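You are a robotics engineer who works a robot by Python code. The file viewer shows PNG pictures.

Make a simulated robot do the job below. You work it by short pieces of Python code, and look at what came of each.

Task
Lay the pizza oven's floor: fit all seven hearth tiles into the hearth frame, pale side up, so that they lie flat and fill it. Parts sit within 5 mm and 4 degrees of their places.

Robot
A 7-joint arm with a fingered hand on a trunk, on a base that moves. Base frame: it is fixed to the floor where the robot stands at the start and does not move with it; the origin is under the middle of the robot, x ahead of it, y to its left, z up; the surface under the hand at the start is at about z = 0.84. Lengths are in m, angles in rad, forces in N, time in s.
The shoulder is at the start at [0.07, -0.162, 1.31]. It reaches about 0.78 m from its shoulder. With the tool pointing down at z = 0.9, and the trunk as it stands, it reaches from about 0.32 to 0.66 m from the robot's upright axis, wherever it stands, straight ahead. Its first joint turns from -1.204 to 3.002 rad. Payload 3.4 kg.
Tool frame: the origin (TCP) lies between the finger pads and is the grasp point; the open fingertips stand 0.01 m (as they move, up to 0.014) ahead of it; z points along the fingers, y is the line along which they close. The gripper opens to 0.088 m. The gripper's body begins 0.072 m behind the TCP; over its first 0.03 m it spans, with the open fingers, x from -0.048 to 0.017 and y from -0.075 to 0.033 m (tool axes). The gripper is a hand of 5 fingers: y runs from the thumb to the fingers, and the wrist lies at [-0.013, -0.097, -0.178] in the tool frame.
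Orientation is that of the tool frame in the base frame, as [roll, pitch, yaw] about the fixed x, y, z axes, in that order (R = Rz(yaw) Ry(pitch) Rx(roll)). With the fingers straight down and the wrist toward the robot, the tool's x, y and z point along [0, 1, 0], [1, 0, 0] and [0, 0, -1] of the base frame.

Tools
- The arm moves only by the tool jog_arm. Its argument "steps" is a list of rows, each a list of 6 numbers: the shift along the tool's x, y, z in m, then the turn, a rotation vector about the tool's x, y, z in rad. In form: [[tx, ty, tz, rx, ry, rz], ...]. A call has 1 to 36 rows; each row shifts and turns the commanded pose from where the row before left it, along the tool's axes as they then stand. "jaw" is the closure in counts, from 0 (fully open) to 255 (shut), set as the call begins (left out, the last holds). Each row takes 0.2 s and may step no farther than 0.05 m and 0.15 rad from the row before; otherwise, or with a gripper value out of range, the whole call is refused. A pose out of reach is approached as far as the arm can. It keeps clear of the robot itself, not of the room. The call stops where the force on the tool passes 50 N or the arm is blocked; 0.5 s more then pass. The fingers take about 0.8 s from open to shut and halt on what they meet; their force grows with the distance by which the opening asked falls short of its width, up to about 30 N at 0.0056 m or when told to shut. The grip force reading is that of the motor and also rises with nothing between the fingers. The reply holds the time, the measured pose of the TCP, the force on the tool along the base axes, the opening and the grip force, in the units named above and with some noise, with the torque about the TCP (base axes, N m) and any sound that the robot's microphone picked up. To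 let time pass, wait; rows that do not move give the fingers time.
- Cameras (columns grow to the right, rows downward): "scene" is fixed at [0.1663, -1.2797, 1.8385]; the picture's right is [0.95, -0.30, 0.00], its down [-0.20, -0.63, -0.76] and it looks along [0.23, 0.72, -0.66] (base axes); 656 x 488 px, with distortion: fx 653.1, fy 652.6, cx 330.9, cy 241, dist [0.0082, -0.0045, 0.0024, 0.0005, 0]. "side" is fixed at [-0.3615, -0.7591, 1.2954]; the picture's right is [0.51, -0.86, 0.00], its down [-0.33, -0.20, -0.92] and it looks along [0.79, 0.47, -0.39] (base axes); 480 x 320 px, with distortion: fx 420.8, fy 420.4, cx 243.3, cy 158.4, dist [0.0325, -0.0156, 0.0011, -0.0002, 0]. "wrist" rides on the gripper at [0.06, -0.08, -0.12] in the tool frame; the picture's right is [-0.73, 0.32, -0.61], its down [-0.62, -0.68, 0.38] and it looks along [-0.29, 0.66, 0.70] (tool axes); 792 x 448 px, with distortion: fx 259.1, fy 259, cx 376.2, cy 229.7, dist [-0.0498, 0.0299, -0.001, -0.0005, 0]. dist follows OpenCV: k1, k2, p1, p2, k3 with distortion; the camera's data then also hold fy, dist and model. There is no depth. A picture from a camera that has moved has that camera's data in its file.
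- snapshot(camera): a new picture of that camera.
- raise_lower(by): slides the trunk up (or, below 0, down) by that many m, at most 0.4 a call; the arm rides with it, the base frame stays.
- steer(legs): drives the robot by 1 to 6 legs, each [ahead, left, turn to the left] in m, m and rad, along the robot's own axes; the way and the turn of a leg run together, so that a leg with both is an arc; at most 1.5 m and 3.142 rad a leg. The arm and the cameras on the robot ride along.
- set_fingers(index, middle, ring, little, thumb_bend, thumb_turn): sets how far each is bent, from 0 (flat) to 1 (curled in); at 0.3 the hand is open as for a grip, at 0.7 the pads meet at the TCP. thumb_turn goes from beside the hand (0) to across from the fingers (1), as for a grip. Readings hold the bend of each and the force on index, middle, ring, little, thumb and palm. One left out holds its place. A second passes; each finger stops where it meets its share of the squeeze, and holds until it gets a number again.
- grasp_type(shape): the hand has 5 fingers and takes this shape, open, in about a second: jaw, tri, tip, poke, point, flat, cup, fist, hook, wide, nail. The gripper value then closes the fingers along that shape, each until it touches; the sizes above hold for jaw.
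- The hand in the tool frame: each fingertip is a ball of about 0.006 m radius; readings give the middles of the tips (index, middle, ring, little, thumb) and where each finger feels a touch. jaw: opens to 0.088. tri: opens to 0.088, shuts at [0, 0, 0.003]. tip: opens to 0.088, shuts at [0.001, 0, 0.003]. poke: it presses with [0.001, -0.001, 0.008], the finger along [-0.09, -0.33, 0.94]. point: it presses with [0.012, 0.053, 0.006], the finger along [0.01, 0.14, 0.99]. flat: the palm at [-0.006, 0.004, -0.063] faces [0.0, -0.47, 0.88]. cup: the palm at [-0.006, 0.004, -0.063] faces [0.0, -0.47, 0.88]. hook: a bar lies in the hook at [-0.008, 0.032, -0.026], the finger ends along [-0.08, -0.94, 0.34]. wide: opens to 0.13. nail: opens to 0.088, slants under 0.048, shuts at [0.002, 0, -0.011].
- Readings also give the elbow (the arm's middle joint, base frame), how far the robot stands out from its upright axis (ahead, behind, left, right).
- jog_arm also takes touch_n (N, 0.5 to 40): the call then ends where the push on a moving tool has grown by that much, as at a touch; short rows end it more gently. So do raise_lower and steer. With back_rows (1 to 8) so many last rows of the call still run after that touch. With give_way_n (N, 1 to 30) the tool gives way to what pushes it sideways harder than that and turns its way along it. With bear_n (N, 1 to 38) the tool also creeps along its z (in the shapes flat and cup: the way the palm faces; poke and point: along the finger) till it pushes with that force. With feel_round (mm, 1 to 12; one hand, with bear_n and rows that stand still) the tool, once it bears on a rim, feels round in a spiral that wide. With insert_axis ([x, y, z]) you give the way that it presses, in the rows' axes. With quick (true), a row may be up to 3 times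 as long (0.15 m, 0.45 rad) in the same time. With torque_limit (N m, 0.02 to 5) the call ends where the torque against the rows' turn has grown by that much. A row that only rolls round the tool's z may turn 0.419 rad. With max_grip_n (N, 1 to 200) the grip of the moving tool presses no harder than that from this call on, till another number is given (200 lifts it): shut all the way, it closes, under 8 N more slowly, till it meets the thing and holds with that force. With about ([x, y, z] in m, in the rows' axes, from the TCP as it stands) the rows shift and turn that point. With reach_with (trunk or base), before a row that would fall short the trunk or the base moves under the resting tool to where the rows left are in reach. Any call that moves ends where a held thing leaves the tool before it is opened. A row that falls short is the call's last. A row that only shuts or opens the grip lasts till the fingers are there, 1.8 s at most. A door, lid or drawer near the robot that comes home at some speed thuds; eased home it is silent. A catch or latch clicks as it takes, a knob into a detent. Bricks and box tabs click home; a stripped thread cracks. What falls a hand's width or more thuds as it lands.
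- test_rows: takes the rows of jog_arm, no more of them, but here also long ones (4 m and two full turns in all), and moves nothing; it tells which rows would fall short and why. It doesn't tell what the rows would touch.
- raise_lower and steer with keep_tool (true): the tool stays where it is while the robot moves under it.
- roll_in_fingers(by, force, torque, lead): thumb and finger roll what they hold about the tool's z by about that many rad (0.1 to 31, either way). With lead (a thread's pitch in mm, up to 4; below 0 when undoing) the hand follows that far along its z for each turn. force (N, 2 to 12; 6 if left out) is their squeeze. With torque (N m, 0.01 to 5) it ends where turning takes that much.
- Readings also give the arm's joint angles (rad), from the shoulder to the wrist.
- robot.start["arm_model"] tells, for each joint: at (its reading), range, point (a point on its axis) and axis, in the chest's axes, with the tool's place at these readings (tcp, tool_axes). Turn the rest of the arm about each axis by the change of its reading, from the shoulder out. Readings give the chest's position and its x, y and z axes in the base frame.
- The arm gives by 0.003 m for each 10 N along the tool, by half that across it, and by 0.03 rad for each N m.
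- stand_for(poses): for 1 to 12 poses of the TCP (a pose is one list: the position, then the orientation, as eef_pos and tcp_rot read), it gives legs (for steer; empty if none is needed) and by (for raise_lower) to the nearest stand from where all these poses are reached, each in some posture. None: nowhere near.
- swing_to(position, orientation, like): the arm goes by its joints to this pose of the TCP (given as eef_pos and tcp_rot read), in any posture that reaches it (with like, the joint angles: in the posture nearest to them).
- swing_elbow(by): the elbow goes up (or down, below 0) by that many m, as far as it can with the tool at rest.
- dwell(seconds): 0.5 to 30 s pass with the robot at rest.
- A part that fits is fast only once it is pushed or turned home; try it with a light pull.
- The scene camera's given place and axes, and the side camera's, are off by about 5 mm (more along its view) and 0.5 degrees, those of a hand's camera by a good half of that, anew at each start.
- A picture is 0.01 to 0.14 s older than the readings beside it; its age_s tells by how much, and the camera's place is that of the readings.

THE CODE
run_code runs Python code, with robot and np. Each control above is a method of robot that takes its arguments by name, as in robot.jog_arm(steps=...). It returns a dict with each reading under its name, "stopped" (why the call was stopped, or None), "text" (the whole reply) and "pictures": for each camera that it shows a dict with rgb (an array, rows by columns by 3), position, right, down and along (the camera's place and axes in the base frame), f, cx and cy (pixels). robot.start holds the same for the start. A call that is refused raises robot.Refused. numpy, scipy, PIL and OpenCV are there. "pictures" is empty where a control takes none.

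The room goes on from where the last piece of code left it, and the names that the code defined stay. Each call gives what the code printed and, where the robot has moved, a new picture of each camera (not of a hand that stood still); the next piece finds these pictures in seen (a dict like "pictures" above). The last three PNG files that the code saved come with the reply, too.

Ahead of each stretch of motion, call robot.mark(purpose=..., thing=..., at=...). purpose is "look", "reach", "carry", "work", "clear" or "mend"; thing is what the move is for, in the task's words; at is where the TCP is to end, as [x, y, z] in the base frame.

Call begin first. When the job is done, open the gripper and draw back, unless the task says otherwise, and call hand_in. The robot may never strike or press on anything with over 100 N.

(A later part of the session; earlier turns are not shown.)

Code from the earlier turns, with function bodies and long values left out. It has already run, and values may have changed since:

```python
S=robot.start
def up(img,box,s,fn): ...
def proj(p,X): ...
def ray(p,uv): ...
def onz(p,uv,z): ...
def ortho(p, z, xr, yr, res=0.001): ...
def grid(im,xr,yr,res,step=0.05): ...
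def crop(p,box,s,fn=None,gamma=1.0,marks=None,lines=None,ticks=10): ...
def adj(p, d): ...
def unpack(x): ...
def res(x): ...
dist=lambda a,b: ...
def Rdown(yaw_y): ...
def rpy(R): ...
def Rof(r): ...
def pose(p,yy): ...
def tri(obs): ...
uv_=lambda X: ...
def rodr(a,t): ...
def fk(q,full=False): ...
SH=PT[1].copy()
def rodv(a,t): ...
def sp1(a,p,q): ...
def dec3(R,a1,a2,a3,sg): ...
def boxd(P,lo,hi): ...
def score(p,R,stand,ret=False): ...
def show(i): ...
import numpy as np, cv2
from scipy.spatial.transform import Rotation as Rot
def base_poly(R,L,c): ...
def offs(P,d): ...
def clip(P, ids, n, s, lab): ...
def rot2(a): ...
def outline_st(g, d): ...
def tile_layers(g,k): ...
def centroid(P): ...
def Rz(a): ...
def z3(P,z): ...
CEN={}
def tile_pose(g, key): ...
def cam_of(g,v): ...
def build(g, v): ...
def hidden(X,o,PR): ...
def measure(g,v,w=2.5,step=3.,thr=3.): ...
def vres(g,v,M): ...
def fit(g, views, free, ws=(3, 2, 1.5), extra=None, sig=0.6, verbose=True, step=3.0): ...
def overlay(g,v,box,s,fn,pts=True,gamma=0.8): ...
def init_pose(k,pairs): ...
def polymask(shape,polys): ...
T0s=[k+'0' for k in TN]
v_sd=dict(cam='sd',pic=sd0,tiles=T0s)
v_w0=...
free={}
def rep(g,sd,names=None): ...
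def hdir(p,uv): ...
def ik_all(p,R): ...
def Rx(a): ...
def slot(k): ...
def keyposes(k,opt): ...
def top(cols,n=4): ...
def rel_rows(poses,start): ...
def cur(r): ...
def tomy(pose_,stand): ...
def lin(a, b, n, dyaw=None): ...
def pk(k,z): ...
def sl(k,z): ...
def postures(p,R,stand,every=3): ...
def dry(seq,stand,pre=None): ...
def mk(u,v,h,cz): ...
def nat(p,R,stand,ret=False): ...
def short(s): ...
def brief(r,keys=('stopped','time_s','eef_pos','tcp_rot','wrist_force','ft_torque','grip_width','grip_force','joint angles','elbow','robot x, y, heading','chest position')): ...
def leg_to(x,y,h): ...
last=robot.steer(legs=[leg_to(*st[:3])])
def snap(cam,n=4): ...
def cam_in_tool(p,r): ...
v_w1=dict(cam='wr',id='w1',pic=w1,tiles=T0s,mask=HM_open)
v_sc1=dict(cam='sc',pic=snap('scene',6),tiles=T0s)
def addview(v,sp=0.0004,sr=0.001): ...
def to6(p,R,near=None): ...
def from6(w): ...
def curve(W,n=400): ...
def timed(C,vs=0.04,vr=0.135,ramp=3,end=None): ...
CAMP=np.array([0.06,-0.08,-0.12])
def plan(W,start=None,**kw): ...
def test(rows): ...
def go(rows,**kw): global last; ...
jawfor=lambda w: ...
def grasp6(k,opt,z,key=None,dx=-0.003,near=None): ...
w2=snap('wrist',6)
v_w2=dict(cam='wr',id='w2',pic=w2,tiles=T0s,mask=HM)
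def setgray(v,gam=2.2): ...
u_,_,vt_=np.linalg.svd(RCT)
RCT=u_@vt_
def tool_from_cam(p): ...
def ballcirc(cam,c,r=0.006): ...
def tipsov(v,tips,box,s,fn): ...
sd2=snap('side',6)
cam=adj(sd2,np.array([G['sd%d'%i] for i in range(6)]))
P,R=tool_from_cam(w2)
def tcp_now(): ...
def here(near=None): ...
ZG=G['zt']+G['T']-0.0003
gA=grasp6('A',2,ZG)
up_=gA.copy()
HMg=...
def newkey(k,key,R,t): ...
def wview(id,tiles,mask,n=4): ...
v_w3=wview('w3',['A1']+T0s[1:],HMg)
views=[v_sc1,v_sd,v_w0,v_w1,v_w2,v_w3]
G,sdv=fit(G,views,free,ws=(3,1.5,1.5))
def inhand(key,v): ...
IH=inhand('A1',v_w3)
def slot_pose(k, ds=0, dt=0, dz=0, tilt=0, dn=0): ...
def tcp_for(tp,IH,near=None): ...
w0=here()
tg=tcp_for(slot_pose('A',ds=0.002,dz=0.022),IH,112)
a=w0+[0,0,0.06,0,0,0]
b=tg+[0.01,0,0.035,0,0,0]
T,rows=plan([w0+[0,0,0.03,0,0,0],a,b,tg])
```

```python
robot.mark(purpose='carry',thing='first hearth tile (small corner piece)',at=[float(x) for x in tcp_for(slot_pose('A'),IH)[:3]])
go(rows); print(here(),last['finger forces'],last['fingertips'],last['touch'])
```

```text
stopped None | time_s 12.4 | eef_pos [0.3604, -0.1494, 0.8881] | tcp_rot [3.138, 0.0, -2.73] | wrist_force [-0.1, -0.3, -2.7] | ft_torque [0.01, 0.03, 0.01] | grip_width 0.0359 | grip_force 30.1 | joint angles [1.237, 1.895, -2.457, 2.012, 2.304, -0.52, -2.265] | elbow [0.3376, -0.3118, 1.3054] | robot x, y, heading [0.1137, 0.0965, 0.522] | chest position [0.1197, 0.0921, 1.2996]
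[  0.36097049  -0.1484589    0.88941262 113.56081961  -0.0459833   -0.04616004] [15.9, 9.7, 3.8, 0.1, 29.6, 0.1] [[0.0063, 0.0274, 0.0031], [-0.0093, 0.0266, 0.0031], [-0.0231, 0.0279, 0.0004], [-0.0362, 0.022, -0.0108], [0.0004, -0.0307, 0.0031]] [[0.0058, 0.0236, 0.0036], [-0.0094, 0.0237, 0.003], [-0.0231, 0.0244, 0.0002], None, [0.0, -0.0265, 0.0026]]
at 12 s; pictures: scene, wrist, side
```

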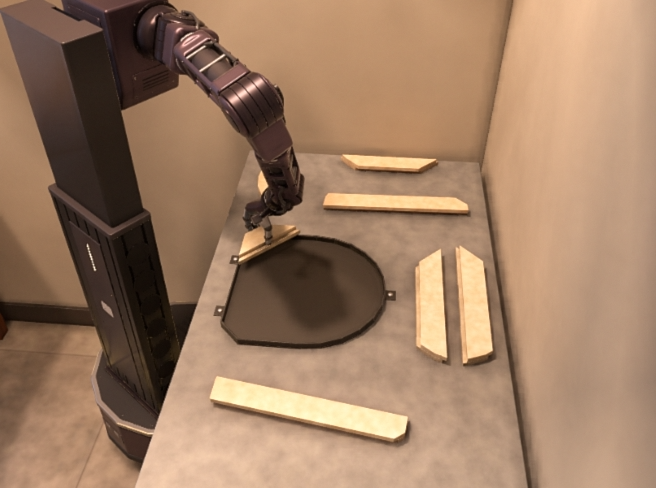

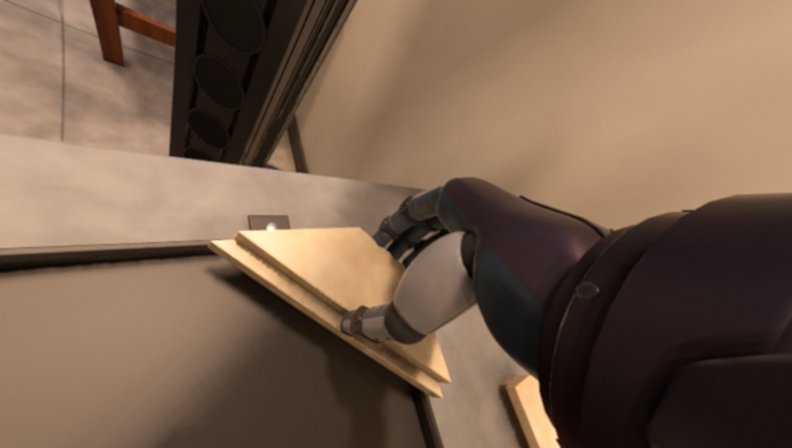

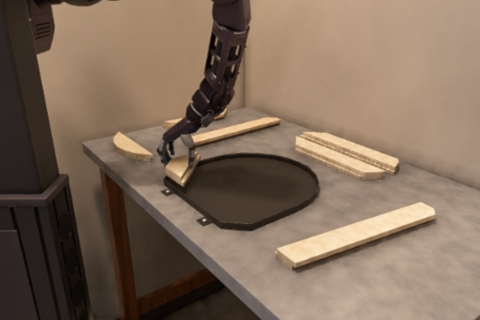

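```python
def held(key,v):
    P,R=tool_from_cam(v['pic']); newkey(key[0],key,R@IH[0],R@IH[1]+P)
    return {key+'x':(G[key+'x'],.005),key+'y':(G[key+'y'],.005),key+'z':(G[key+'z'],.003),key+'n':(G[key+'n'],.03),key+'rx':(G[key+'rx'],.05),key+'ry':(G[key+'ry'],.05)}
def armmask(cam,shape,rad=1.0):
    m=np.zeros(shape[:2],np.uint8); P,R=tcp_now(); el=np.array(last['elbow']); W=P+R@np.array([-0.013,-0.097,-0.178])
    oc=np.array(last['chest position']); shd=oc+np.array(last['chest axes']).T@SH
    segs=[(shd,el,0.07),(el,W,0.055),(W,P+R@[-0.013,-0.02,-0.085],0.05),(P+R@CAMP,P+R@CAMP,0.025),(P+R@CAMP,W,0.015)]
    for t in last['fingertips'][:4]: segs+=[(P+R@np.array(t),P+R@[t[0],0.042,-0.025],0.009),(P+R@[t[0],0.042,-0.025],P+R@[t[0],0.02,-0.07],0.012)]
    t=last['fingertips'][4]; segs+=[(P+R@np.array(t),P+R@[0,-0.04,-0.03],0.010),(P+R@[0,-0.04,-0.03],P+R@[0,-0.04,-0.09],0.016)]
    for a,b,r in segs:
        for s in np.linspace(0,1,14):
            X=a+(b-a)*s; dpt=(X-cam['position'])@cam['along']
            if dpt>0.1:
                u=proj(cam,X); cv2.circle(m,(int(round(u[0])),int(round(u[1]))),int(np.ceil(r*rad*cam['f']/dpt))+1,1,-1)
    return m
def fview(c,tiles,n=4):
    v=dict(cam=c,pic=snap({'sc':'scene','sd':'side'}[c],n),tiles=tiles); setgray(v); v['mask']=armmask(cam_of(G,v),v['pic']['rgb'].shape); return v
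tl=['A2']+T0s[1:]
v_w4=wview('w4',tl,HMg); addview(v_w4); free.update(held('A2',v_w4))
v_sc4=fview('sc',tl); v_sd4=fview('sd',tl)
views=[v_sc1,v_sd,v_w0,v_w1,v_w2,v_w3,v_w4,v_sc4,v_sd4]
g,sdv=fit(G,views,free,ws=(4,2,1.5)); rep(g,sdv,[n for n in sdv if not n.startswith(('w0','w1','w2','w3','sc','sd'))])
overlay(g,v_w4,(0,190,470,448),3,'a.png',gamma=0.6); crop(v_w4['pic'],(0,190,470,448),3,'b.png',gamma=0.5,ticks=20); overlay(g,v_sc4,(215,195,330,290),10,'c.png')
```

```text
sc 640 mad 0.13; sd 496 mad 0.10; w0 593 mad 0.13; w1 588 mad 0.15; w2 557 mad 0.12; w3 440 mad 0.19; w4 415 mad 0.16; sc 580 mad 0.12; sd 389 mad 0.08; 
bias_sc 0.0230(0.0354); bias_sd 0.0174(0.0300); wr0 -0.0019(0.0010); wr1 -0.0018(0.0007); wr2 -0.0042(0.0011); wr3 0.0011(0.0010); wr4 -0.0023(0.0010); wr5 0.0049(0.0010); bias_wr 0.0610(0.0478); A0x 0.6111(0.0006); A0y 0.0604(0.0006); A0n -1.9887(0.0015); B0x 0.7654(0.0008); B0y 0.0827(0.0008); B0n 1.1847(0.0026); C0x 0.7453(0.0008); C0y -0.4529(0.0008); C0n 2.7313(0.0021); D0x 0.3419(0.0007); D0y -0.6029(0.0009); D0n 1.0218(0.0013); E0x 0.7143(0.0007); E0y -0.0837(0.0008); E0n 1.2163(0.0015); F0x 0.6551(0.0009); F0y -0.4269(0.0007); F0n 2.7460(0.0017); G0x 0.4404(0.0006); G0y 0.1051(0.0006); G0n 2.7566(0.0015); fx 0.4295(0.0005); fy -0.3059(0.0004); R 0.1596(0.0002); L 0.1592(0.0003); c 0.0398(0.0002); zt 0.8410(0.0016); fa -0.3945(0.0015); cut -0.7862(0.0015); g 0.0007(0.0003); lap 0.0073(0.0000); T 0.0215(0.0002); tw 0.0052(0.0001); hr 0.0176(0.0003); hf 0.0048(0.0004); hl 0.0115(0.0002); bA -0.1456(0.0003); aB -0.1441(0.0005); bB -0.0949(0.0005); aC -0.0936(0.0006); bC -0.0443(0.0007); aD -0.0441(0.0008); bD 0.0047(0.0007); aE 0.0051(0.0007); bE 0.0547(0.0007); aF 0.0556(0.0005); bF 0.1045(0.0006); aG 0.1062(0.0003); A1x 0.6112(0.0006); A1y 0.0606(0.0006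); A1n -2.0102(0.0016); w4_0 -0.0002(0.0004); w4_1 -0.0001(0.0004); w4_2 -0.0000(0.0004); w4_3 0.0004(0.0009); w4_4 -0.0001(0.0009); w4_5 -0.0001(0.0009); A2x 0.3641(0.0005); A2y -0.1513(0.0006); A2z 0.0265(0.0004); A2n -1.1670(0.0028); A2rx -0.0141(0.0050); A2ry -0.0009(0.0054)
at 12 s; pictures: a.png, b.png, c.png
```

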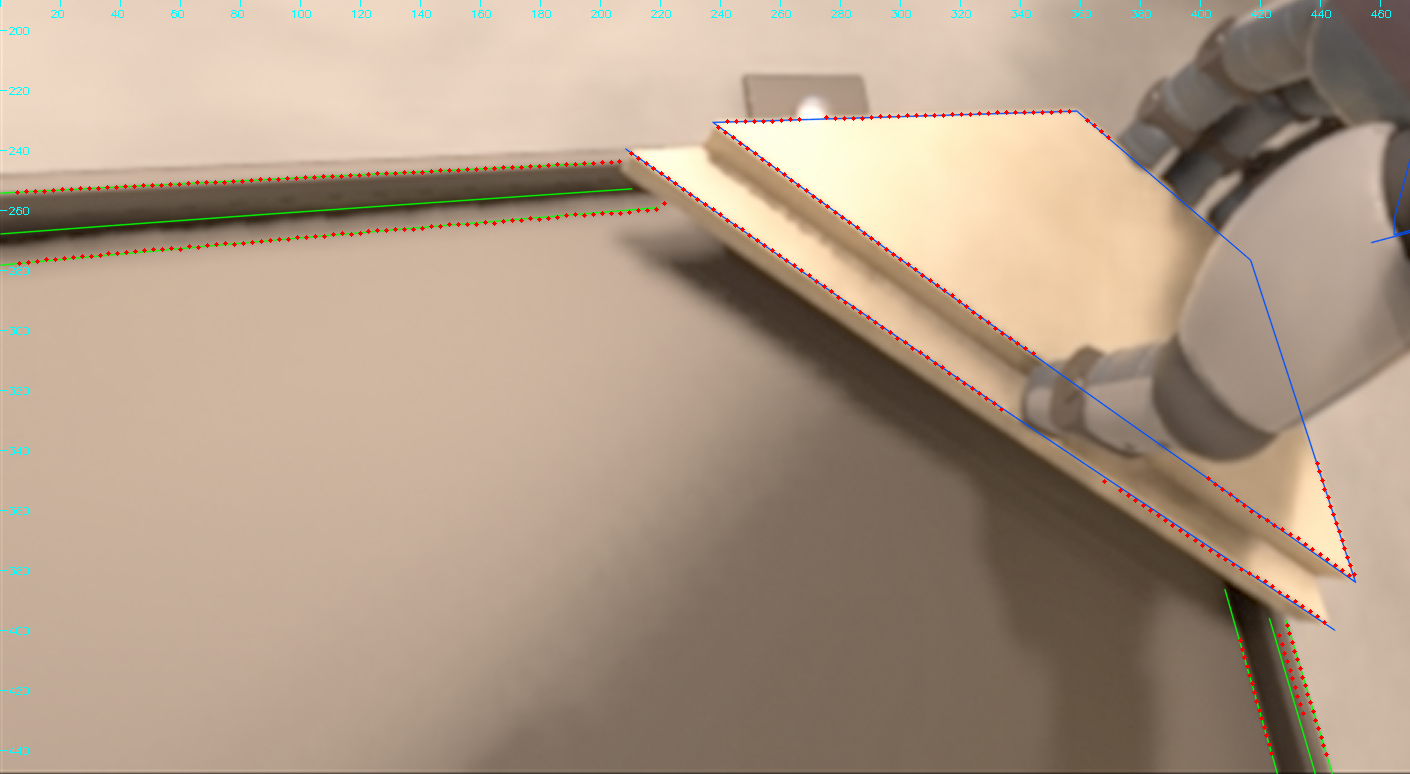

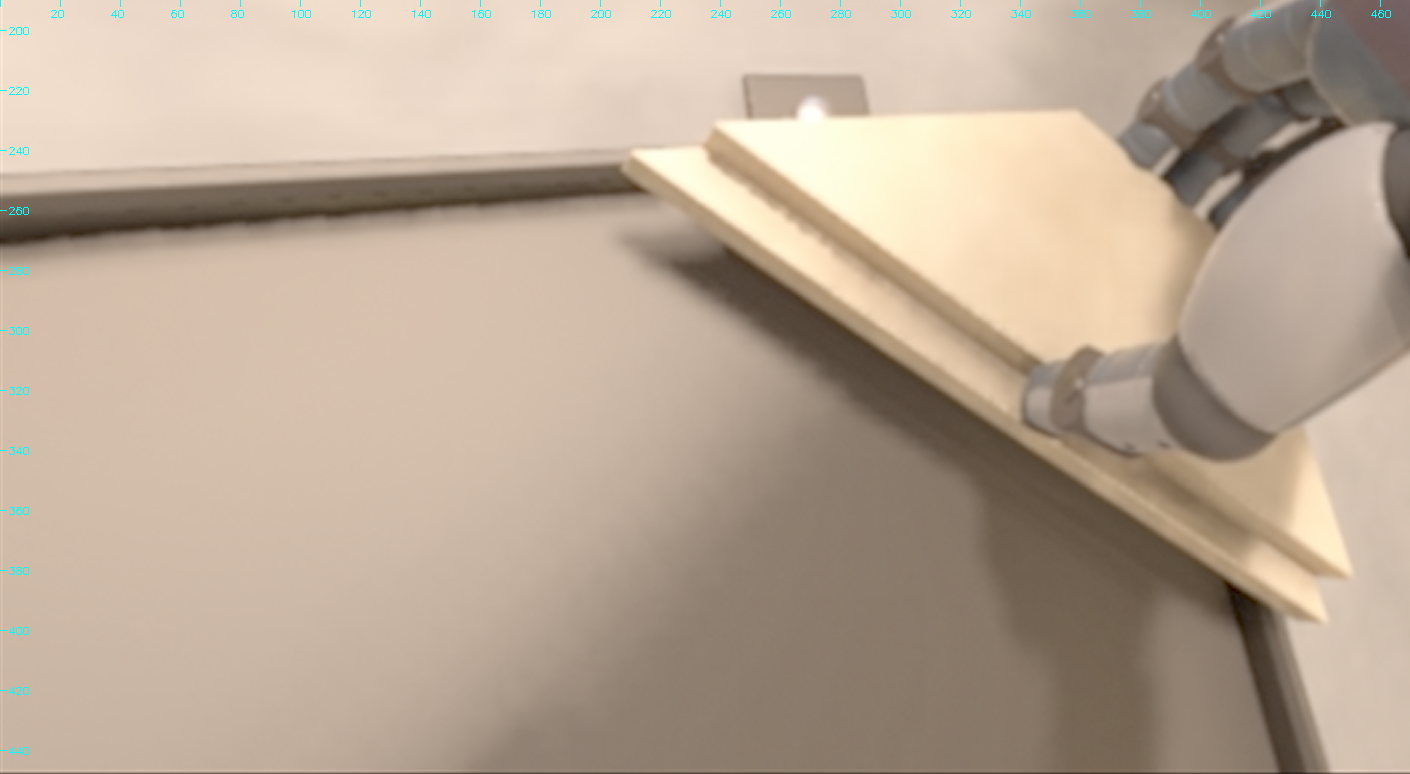

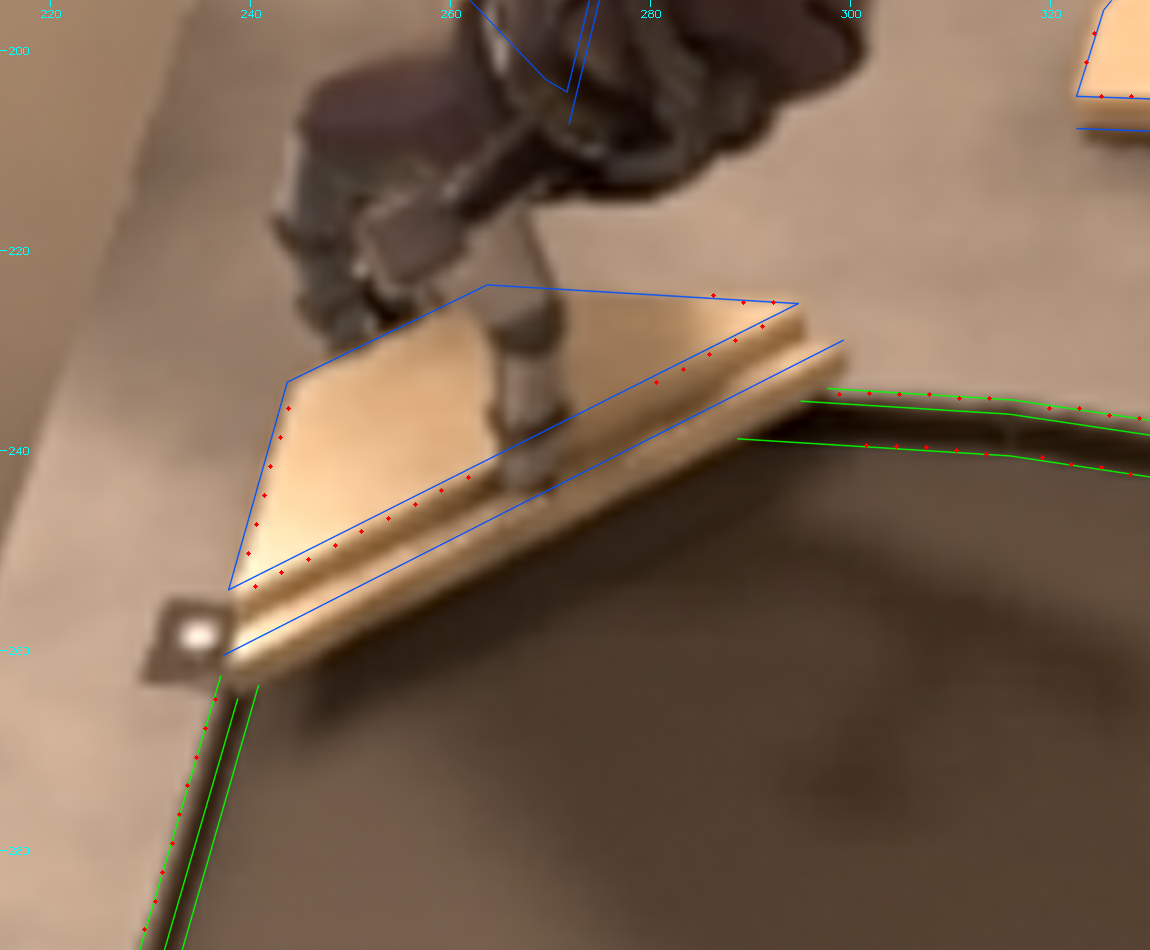

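```python
src=open('fit.py').read()
src=src.replace("""        if ty=='ot':
            pol=1
            if fac>0.05: continue""","""        if ty=='ot':
            pol=1
            if fac>0.05: continue
            if v.get('close') and g['tw']*pxm*vv[2]<3.5: continue""")
src=src.replace("""    r=r-np.array([m[5] for m in M])*g.get('bias_'+v['cam'],0)
""","""    r=r-np.array([m[5] for m in M])*g.get('bias_'+v['cam'],0)
    if not v.get('close'): r=r-np.array([g.get(v['cam']+'o'+m[0][1],0) if m[0][0]=='f' else 0 for m in M])
    r=r*np.array([v.get('wf',1. if v.get('close') else 0.5) if m[0][0]=='f' else 1 for m in M])
""")
src=src.replace("""            if fac>-0.15 or g['tw']*pxm*vv[2]<2.0: continue""","""            if fac>-0.15 or g['tw']*pxm*vv[2]<2.0 or not v.get('close'): continue""")
open('fit.py','w').write(src); exec(src)
g=dict(g); g.update(R=0.1615,L=0.1615,tw=0.003,hr=0.0145,hf=0.003,g=0.0025,c=0.0408)
v_w4['close']=True
cam=cam_of(g,v_w4)
def inframe(X,g): return (np.asarray(X)-[g['fx'],g['fy'],g['zt']])@Rz(g['fa'])
for nm,uvs in dict(ot=[(0,248),(208,239.5),(428,396),(443,447)],it=[(0,254),(208,243.7),(423,398),(437,447)],ib=[(0,270),(215,254.5),(412,390),(426,447)]).items():
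    for z in((0.012,0.014,0.016) if nm!='ib' else (0.001,0.003)): print(nm,z,inframe(onz(cam,uvs,g['zt']+z),g)[:,:2].round(4).tolist())
crop(v_w0['pic'],(30,95,130,200),10,'a.png',gamma=0.6); crop(v_w0['pic'],(120,260,260,340),9,'b.png',gamma=0.6); crop(v_w1['pic'],(0,350,340,448),4,'c.png',gamma=0.6,ticks=20)
```

```text
ot 0.012 [[-0.1689, -0.0242], [-0.169, 0.0402], [-0.0351, 0.1698], [-0.0013, 0.1695]]
ot 0.014 [[-0.1682, -0.0236], [-0.1682, 0.0399], [-0.0361, 0.1678], [-0.0027, 0.1675]]
ot 0.016 [[-0.1674, -0.0231], [-0.1675, 0.0396], [-0.037, 0.1659], [-0.004, 0.1656]]
it 0.012 [[-0.1665, -0.024], [-0.1665, 0.04], [-0.0361, 0.1642], [-0.0042, 0.1638]]
it 0.014 [[-0.1658, -0.0235], [-0.1658, 0.0397], [-0.037, 0.1623], [-0.0055, 0.1619]]
it 0.016 [[-0.1651, -0.023], [-0.165, 0.0394], [-0.0379, 0.1605], [-0.0069, 0.1601]]
ib 0.001 [[-0.1638, -0.0262], [-0.1634, 0.0447], [-0.0406, 0.1656], [-0.0025, 0.1634]]
ib 0.003 [[-0.1631, -0.0257], [-0.1628, 0.0444], [-0.0414, 0.1639], [-0.0037, 0.1617]]
at 12 s; pictures: a.png, b.png, c.png
```

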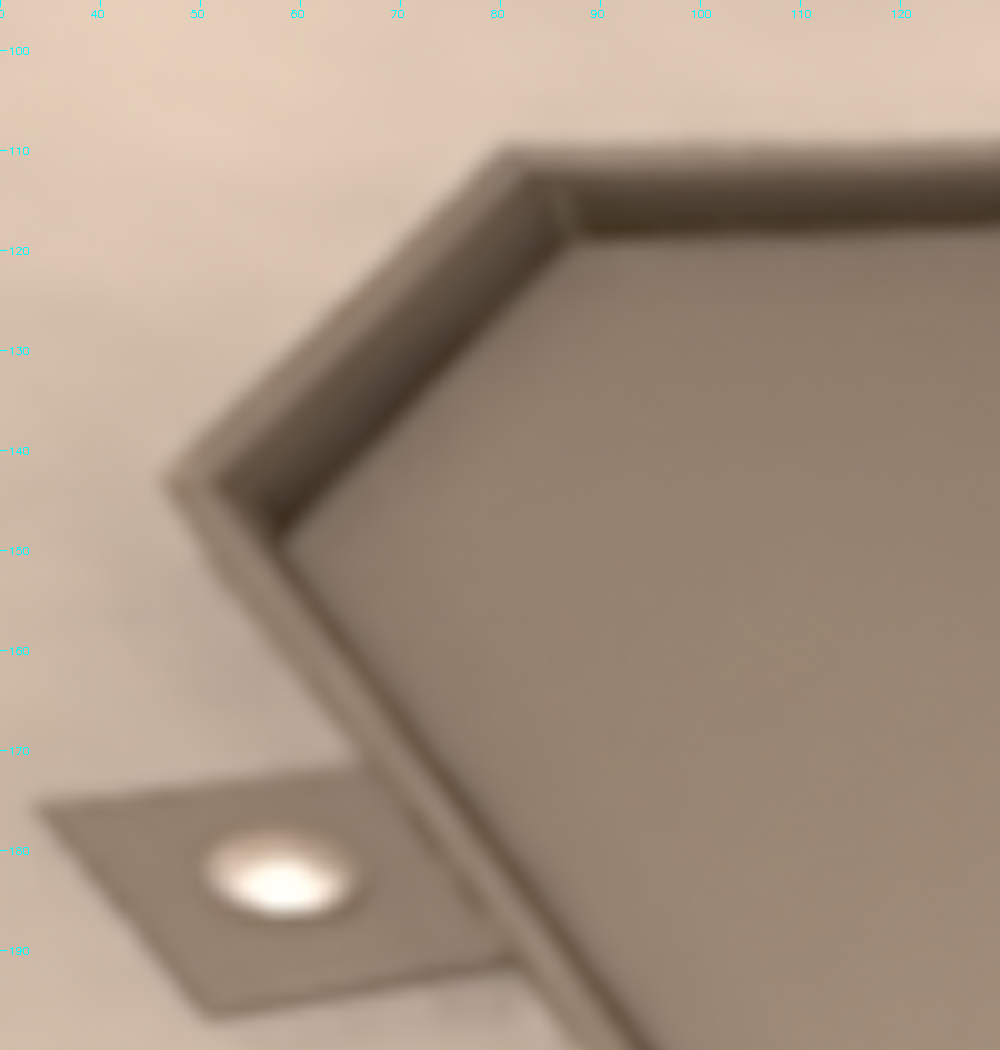

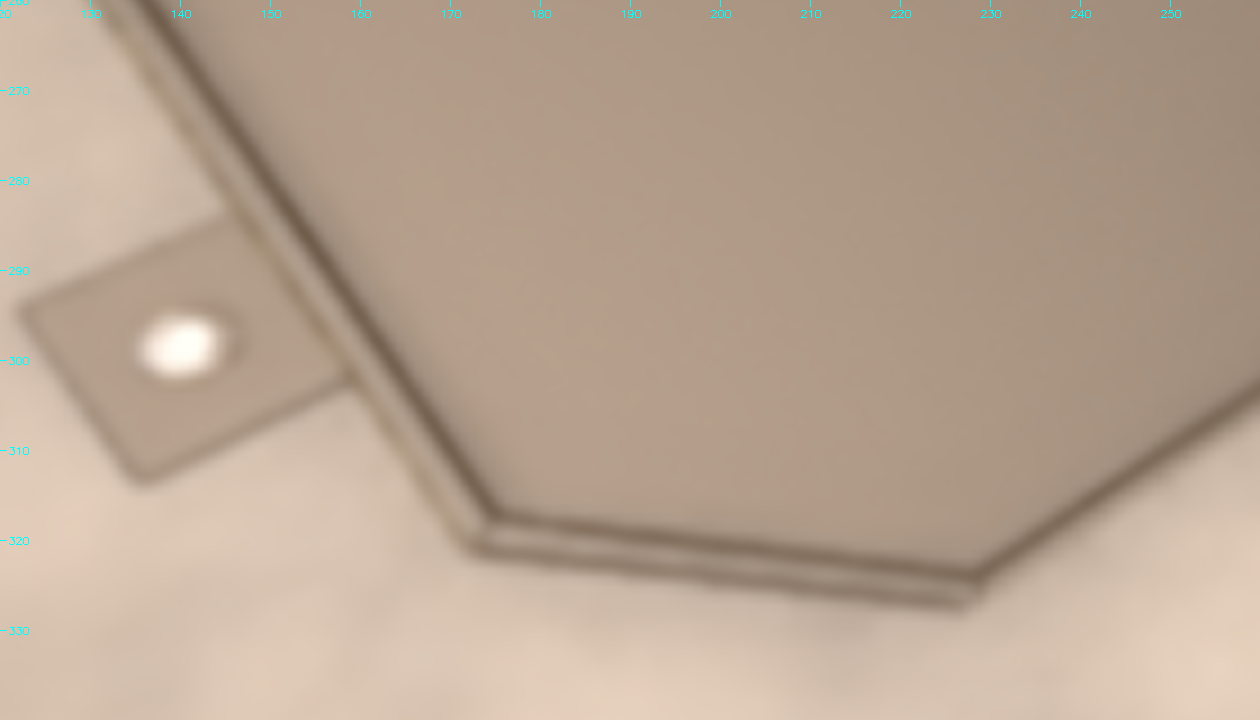

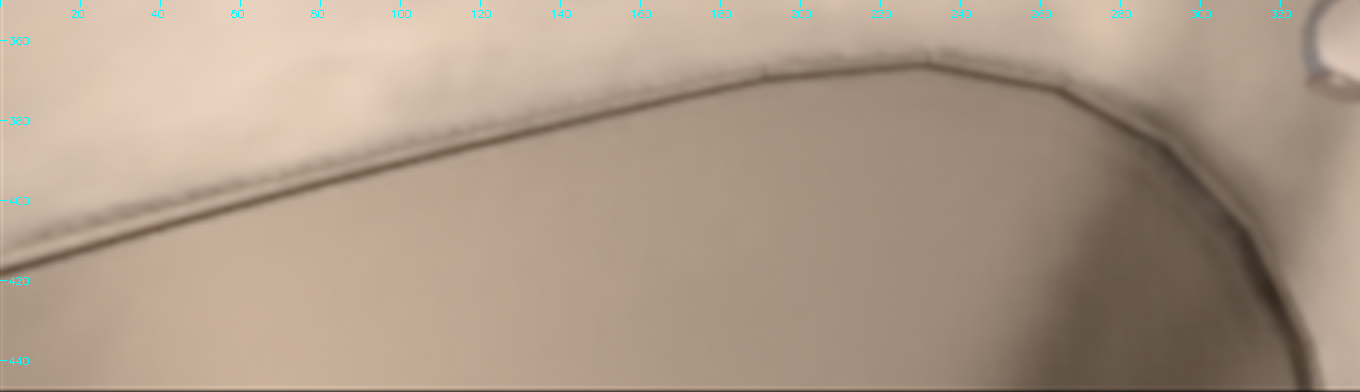

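```python
v_w1['frame']=False
g.update(R=0.1620,L=0.1635,tw=0.003,hr=0.0145,hf=0.002,c=0.0415)
# keep the tile outline separate from the frame's inner size
src=open('mdl.py').read().replace("P=outline_st(g,-g['g']);","P=base_poly(g['Rt'],g['Lt'],g['ct'])@rot2(g['cut']);"); open('mdl.py','w').write(src); exec(src)
g.update(Rt=0.1592,Lt=0.1586,ct=0.0396)
free.pop('g',None)
for n in('Rt','Lt','ct'): free[n]=(g[n],0.004)
free.update(R=(0.162,.004),L=(0.162,.004),c=(0.041,.004),tw=(0.003,.0007),hr=(0.014,.003),hf=(0.002,.001))
for c in('sc','sd','wr'):
    for t in('ot','ob','ib'): free[c+'o'+t]=(0,0.5); g[c+'o'+t]=0.
free.update(held('A2',v_w4)); g.update({k:v for k,v in G.items() if k.startswith('A2')})
def samegap(g): return [((g['R']-g['Rt'])-(g['L']-g['Lt']))/0.0002,(g['c']-g['ct']-(g['R']-g['Rt'])*0.586)/0.0002]
g,sdv=fit(g,views,free,ws=(3,2,1.5,1.5),extra=samegap); rep(g,sdv,[n for n in sdv if not n.startswith(('w0','w1','w2','w3'))])
overlay(g,v_w4,(0,190,470,448),3,'a.png',gamma=0.6); overlay(g,v_w0,(30,90,350,340),4,'b.png',gamma=0.6); overlay(g,v_sc4,(215,195,330,290),10,'c.png')
```

```text
sc 641 mad 0.11; sd 497 mad 0.08; w0 596 mad 0.08; w1 479 mad 0.13; w2 555 mad 0.12; w3 440 mad 0.19; w4 341 mad 0.22; sc 580 mad 0.10; sd 387 mad 0.07; 
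sc0 -0.0013(0.0017); sc1 -0.0003(0.0017); sc2 0.0045(0.0018); sc3 0.0085(0.0009); sc4 0.0055(0.0012); sc5 -0.0038(0.0010); bias_sc 0.0545(0.0394); sd0 -0.0008(0.0012); sd1 0.0009(0.0016); sd2 0.0036(0.0014); sd3 -0.0035(0.0007); sd4 0.0019(0.0012); sd5 0.0049(0.0007); bias_sd 0.0400(0.0317); wr0 -0.0024(0.0010); wr1 -0.0014(0.0007); wr2 -0.0057(0.0011); wr3 -0.0009(0.0010); wr4 -0.0017(0.0010); wr5 0.0053(0.0011); bias_wr 0.1248(0.0535); A0x 0.6098(0.0006); A0y 0.0591(0.0007); A0n -1.9902(0.0015); B0x 0.7645(0.0009); B0y 0.0814(0.0009); B0n 1.1834(0.0026); C0x 0.7436(0.0009); C0y -0.4538(0.0009); C0n 2.7306(0.0021); D0x 0.3402(0.0007); D0y -0.6035(0.0010); D0n 1.0208(0.0014); E0x 0.7129(0.0007); E0y -0.0853(0.0009); E0n 1.2148(0.0016); F0x 0.6541(0.0009); F0y -0.4279(0.0008); F0n 2.7455(0.0018); G0x 0.4393(0.0006); G0y 0.1041(0.0006); G0n 2.7547(0.0015); fx 0.4288(0.0006); fy -0.3059(0.0006); R 0.1613(0.0005); L 0.1609(0.0006); c 0.0409(0.0003); zt 0.8411(0.0017); fa -0.3954(0.0020); cut -0.7858(0.0015); lap 0.0073(0.0000); T 0.0216(0.0007); tw 0.0039(0.0004); hr 0.0168(0.0007); hf 0.0018(0.0007); hl 0.0116(0.0007); bA -0.1458(0.0004); aB -0.1441(0.0005); bB -0.0952(0.0005); aC -0.0939(0.0007); bC -0.0449(0.0007); aD -0.0439(0.0008); bD 0.0048(0.0008); aE 0.0058(0.0007); bE 0.0549(0.0007); aF 0.0560(0.0006); bF 0.1047(0.0006); aG 0.1064(0.0003); A1x 0.6100(0.0006); A1y 0.0594(0.0007); A1n -2.0113(0.0016); w4_0 -0.0001(0.0004); w4_1 0.0002(0.0004); w4_2 0.0000(0.0004); w4_3 -0.0004(0.0009); w4_4 0.0000(0.0009); w4_5 0.0003(0.0009); A2x 0.3647(0.0006); A2y -0.1529(0.0006); A2z 0.0263(0.0004); A2n -1.1717(0.0027); A2rx -0.0069(0.0050); A2ry -0.0018(0.0057); Rt 0.1590(0.0003); Lt 0.1585(0.0005); ct 0.0395(0.0002); scoot 0.0181(0.1778); scoob -0.1110(0.2516); scoib -0.2735(0.2002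); sdoot -0.0087(0.2052); sdoob -0.1120(0.2665); sdoib -0.2591(0.2670); wroot -0.0773(0.2424); wroob 0.0000(0.5000); wroib -0.0657(0.1980)
at 12 s; pictures: a.png, b.png, c.png
```

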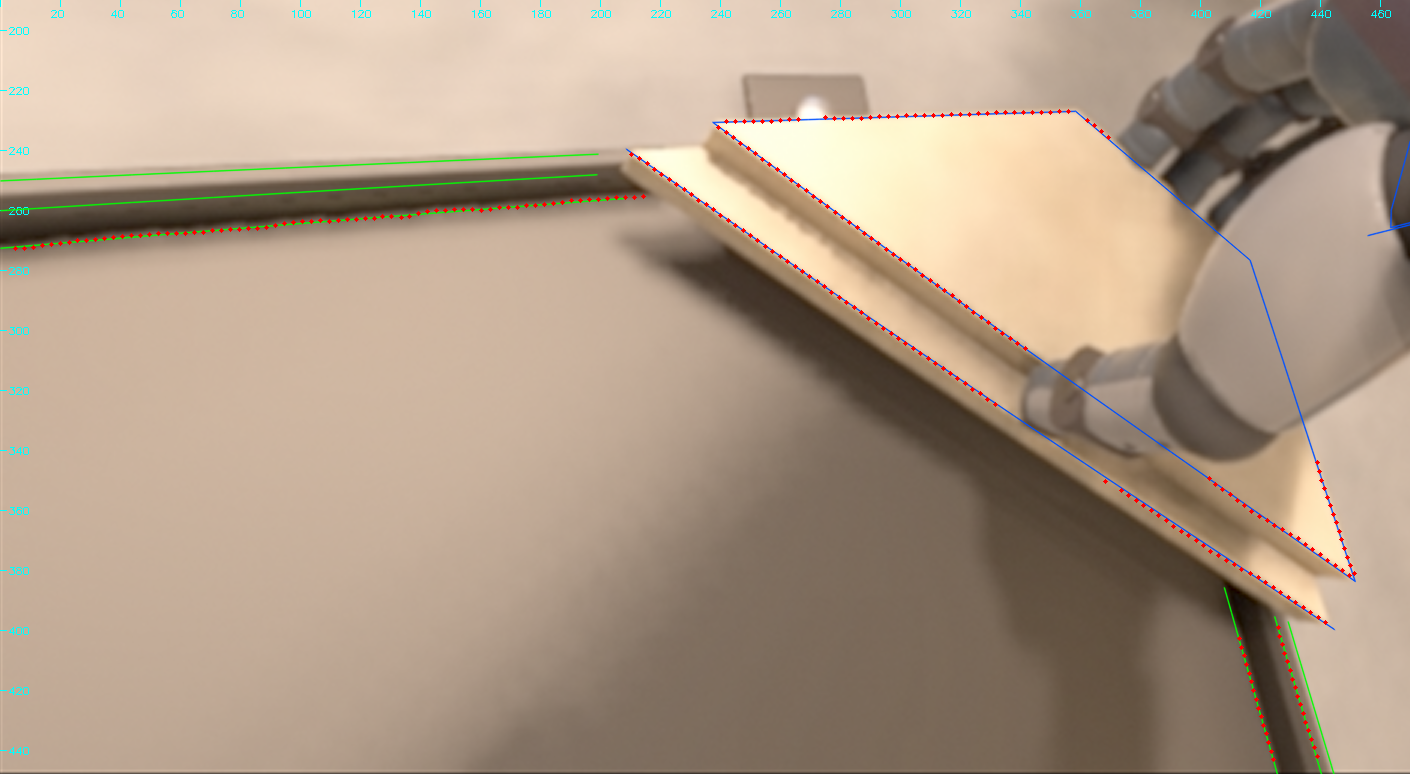

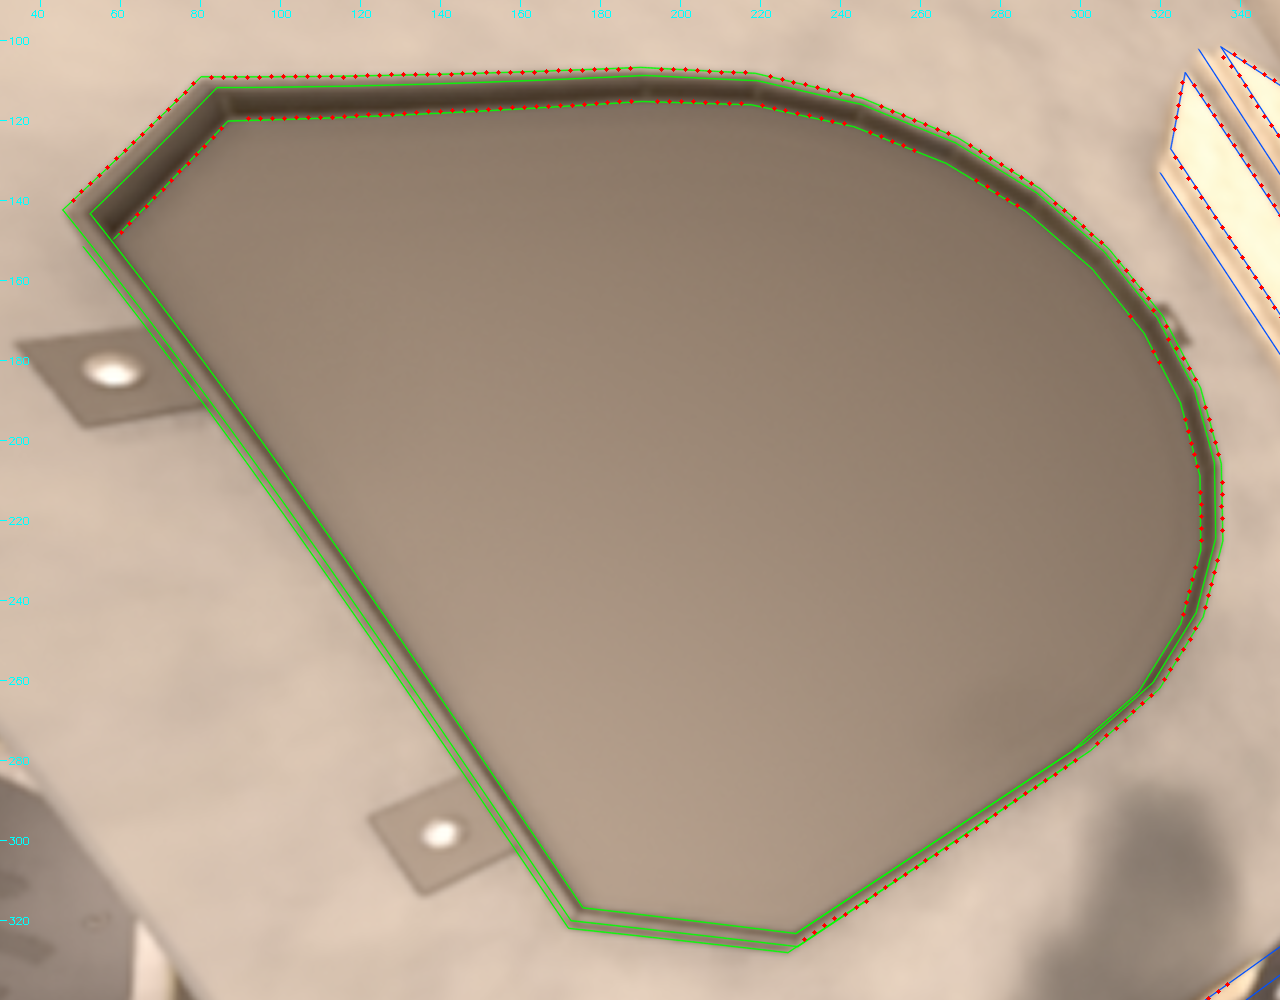

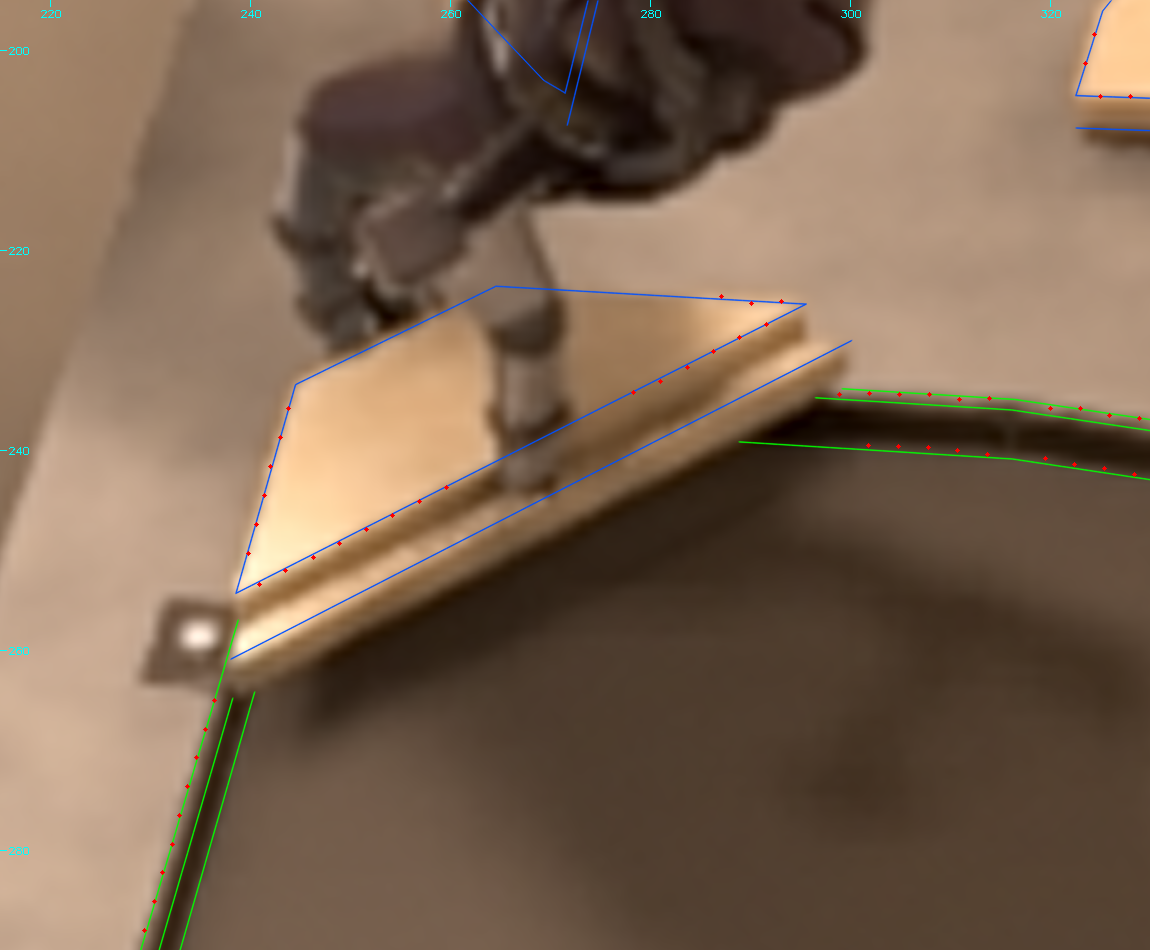

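```python
G=g
def relslot(key):
    k=key[0]; R,t=tile_pose(G,key); Rs,ts=slot_pose(k); d=Rs.T@(t-ts); rv=Rot.from_matrix(Rs.T@R).as_rotvec()
    print(key,'ds,dt,dz mm',(d*1000).round(1),'rot(n,t,z) deg',np.degrees(rv).round(2)); return d,rv
relslot('A2')
IH=inhand('A2',v_w4); print(IH)
def tile_rows(k,seq,near):
    T=[tcp_for(slot_pose(k,**s),IH,near) for s in seq]; return T,rel_rows([from6(w) for w in T],from6(here()))
T,rows=tile_rows('A',[dict(ds=0.0,dz=z) for z in(0.021,0.016,0.011,0.007,0.0045,0.003,0.002,0.001,0.0,-0.001)],112)
print(np.round(rows,4))
go(rows,touch_n=2.5); print(here(),last['finger forces'],last['touch'])
P,R=tcp_now(); newkey('A','A3',R@IH[0],R@IH[1]+P); relslot('A3')
```

```text
A2 ds,dt,dz mm [ 1.5 -0.8 24.5] rot(n,t,z) deg [-0.39 -0.11  0.55]
(array([[ 0.01213731, -0.99989668, -0.0077013 ],
       [-0.99992286, -0.01215722,  0.00254395],
       [-0.00263732,  0.00766982, -0.99996711]]), array([-0.00161594, -0.00559943,  0.02201546]))
[[-0.0008  0.0014  0.0035 -0.0017 -0.0069  0.0095]
 [ 0.     -0.      0.005   0.      0.      0.    ]
 [ 0.     -0.      0.005   0.      0.      0.    ]
 [ 0.     -0.      0.004   0.      0.      0.    ]
 [ 0.     -0.      0.0025  0.      0.      0.    ]
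 [ 0.     -0.      0.0015  0.      0.      0.    ]
 [ 0.     -0.      0.001   0.      0.      0.    ]
 [ 0.     -0.      0.001   0.      0.      0.    ]
 [ 0.     -0.      0.001   0.      0.      0.    ]
 [ 0.     -0.      0.001   0.      0.      0.    ]]
stopped stopped in row 8: the force on the tool changed by as much as was asked; the commanded pose now lies on the row's line, as far along as the tool got | time_s 14.5 | eef_pos [0.3607, -0.1473, 0.868] | tcp_rot [3.136, 0.002, -2.739] | wrist_force [-1.1, 0.3, -1.3] | ft_torque [-0.01, -0.02, -0.01] | grip_width 0.0359 | grip_force 30.0 | joint angles [1.227, 1.77, -2.56, 1.941, 2.58, -0.424, -2.51] | elbow [0.3704, -0.2988, 1.2952] | robot x, y, heading [0.1137, 0.0965, 0.522] | chest position [0.1198, 0.0922, 1.3017]
[  0.36069333  -0.14845209   0.8675609  113.03344014  -0.20196487  -0.07453687] [17.0, 9.8, 3.9, 0.0, 30.2, 0.0] [[0.0064, 0.0242, 0.0035], [-0.0087, 0.0237, 0.0031], [-0.0227, 0.0239, -0.0004], None, [0.0003, -0.0271, 0.0029]]
A3 ds,dt,dz mm [ 1.3 -1.1  2.7] rot(n,t,z) deg [-0.37  0.05  0.02]
at 15 s; pictures: scene, wrist, side
```

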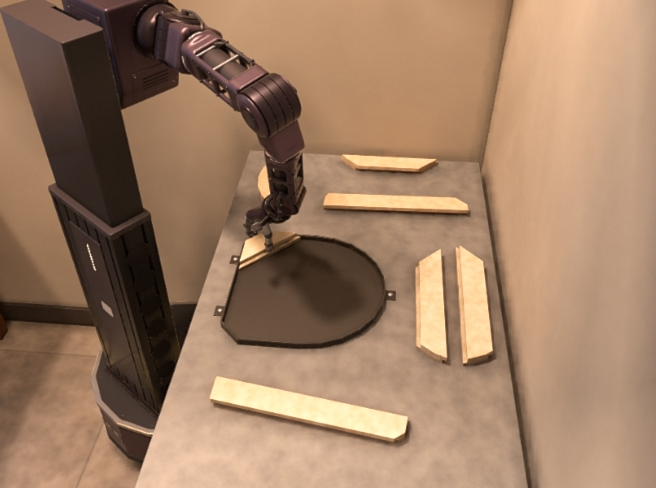

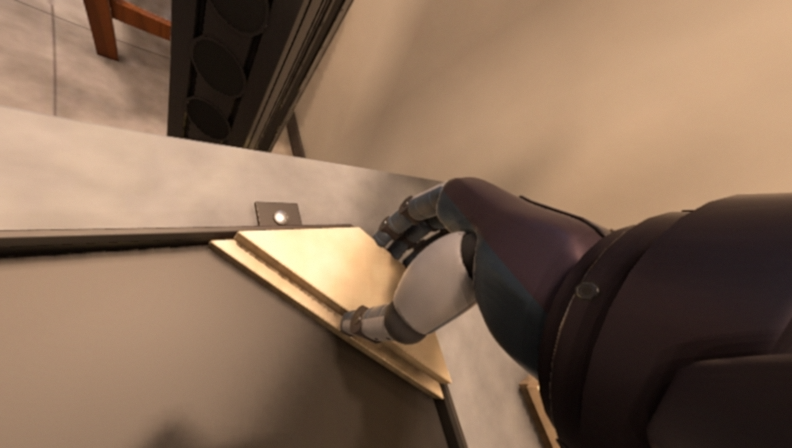

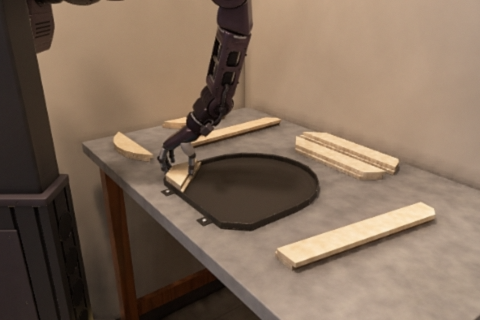

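```python
tl=['A3']+T0s[1:]
v_w5=wview('w5',tl,HMg); v_w5['close']=True; addview(v_w5); free.update(held('A3',v_w5))
v_sc5=fview('sc',tl); v_sd5=fview('sd',tl)
for v in(v_w4,v_w5): v['use']=lambda lab: not(lab[0]=='f' and lab[1] in('it',))
for v in (v_sc4,v_sd4): v['tiles']=['A2']; v['frame']=False
views=[v_sc1,v_sd,v_w0,v_w1,v_w2,v_w3,v_w4,v_sc4,v_sd4,v_w5,v_sc5,v_sd5]
G,sdv=fit(G,views,free,ws=(3,1.5,1.5),extra=samegap); rep(G,sdv,'fx fy fa R L c tw hr hf zt T hl Rt Lt'.split()); relslot('A3')
overlay(G,v_w5,(160,190,470,448),4.5,'a.png',gamma=0.6); crop(v_w5['pic'],(160,190,470,448),4.5,'b.png',gamma=0.6,ticks=20); crop(v_sd5['pic'],(150,130,230,205),13,'c.png',gamma=0.7)
```

```text
sc 641 mad 0.10; sd 497 mad 0.08; w0 591 mad 0.10; w1 476 mad 0.13; w2 555 mad 0.13; w3 440 mad 0.17; w4 419 mad 0.21; sc 23 mad 0.12; sd 4 mad 0.34; w5 390 mad 0.19; sc 584 mad 0.10; sd 384 mad 0.08; 
fx 0.4290(0.0005); fy -0.3065(0.0005); fa -0.3954(0.0015); R 0.1600(0.0004); L 0.1599(0.0006); c 0.0402(0.0003); tw 0.0057(0.0001); hr 0.0155(0.0007); hf 0.0028(0.0007); zt 0.8416(0.0017); T 0.0210(0.0007); hl 0.0110(0.0007); Rt 0.1589(0.0003); Lt 0.1588(0.0005)
A3 ds,dt,dz mm [0.5 0.5 2.2] rot(n,t,z) deg [ 0.21  0.24 -0.2 ]
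at 15 s; pictures: a.png, b.png, c.png
```

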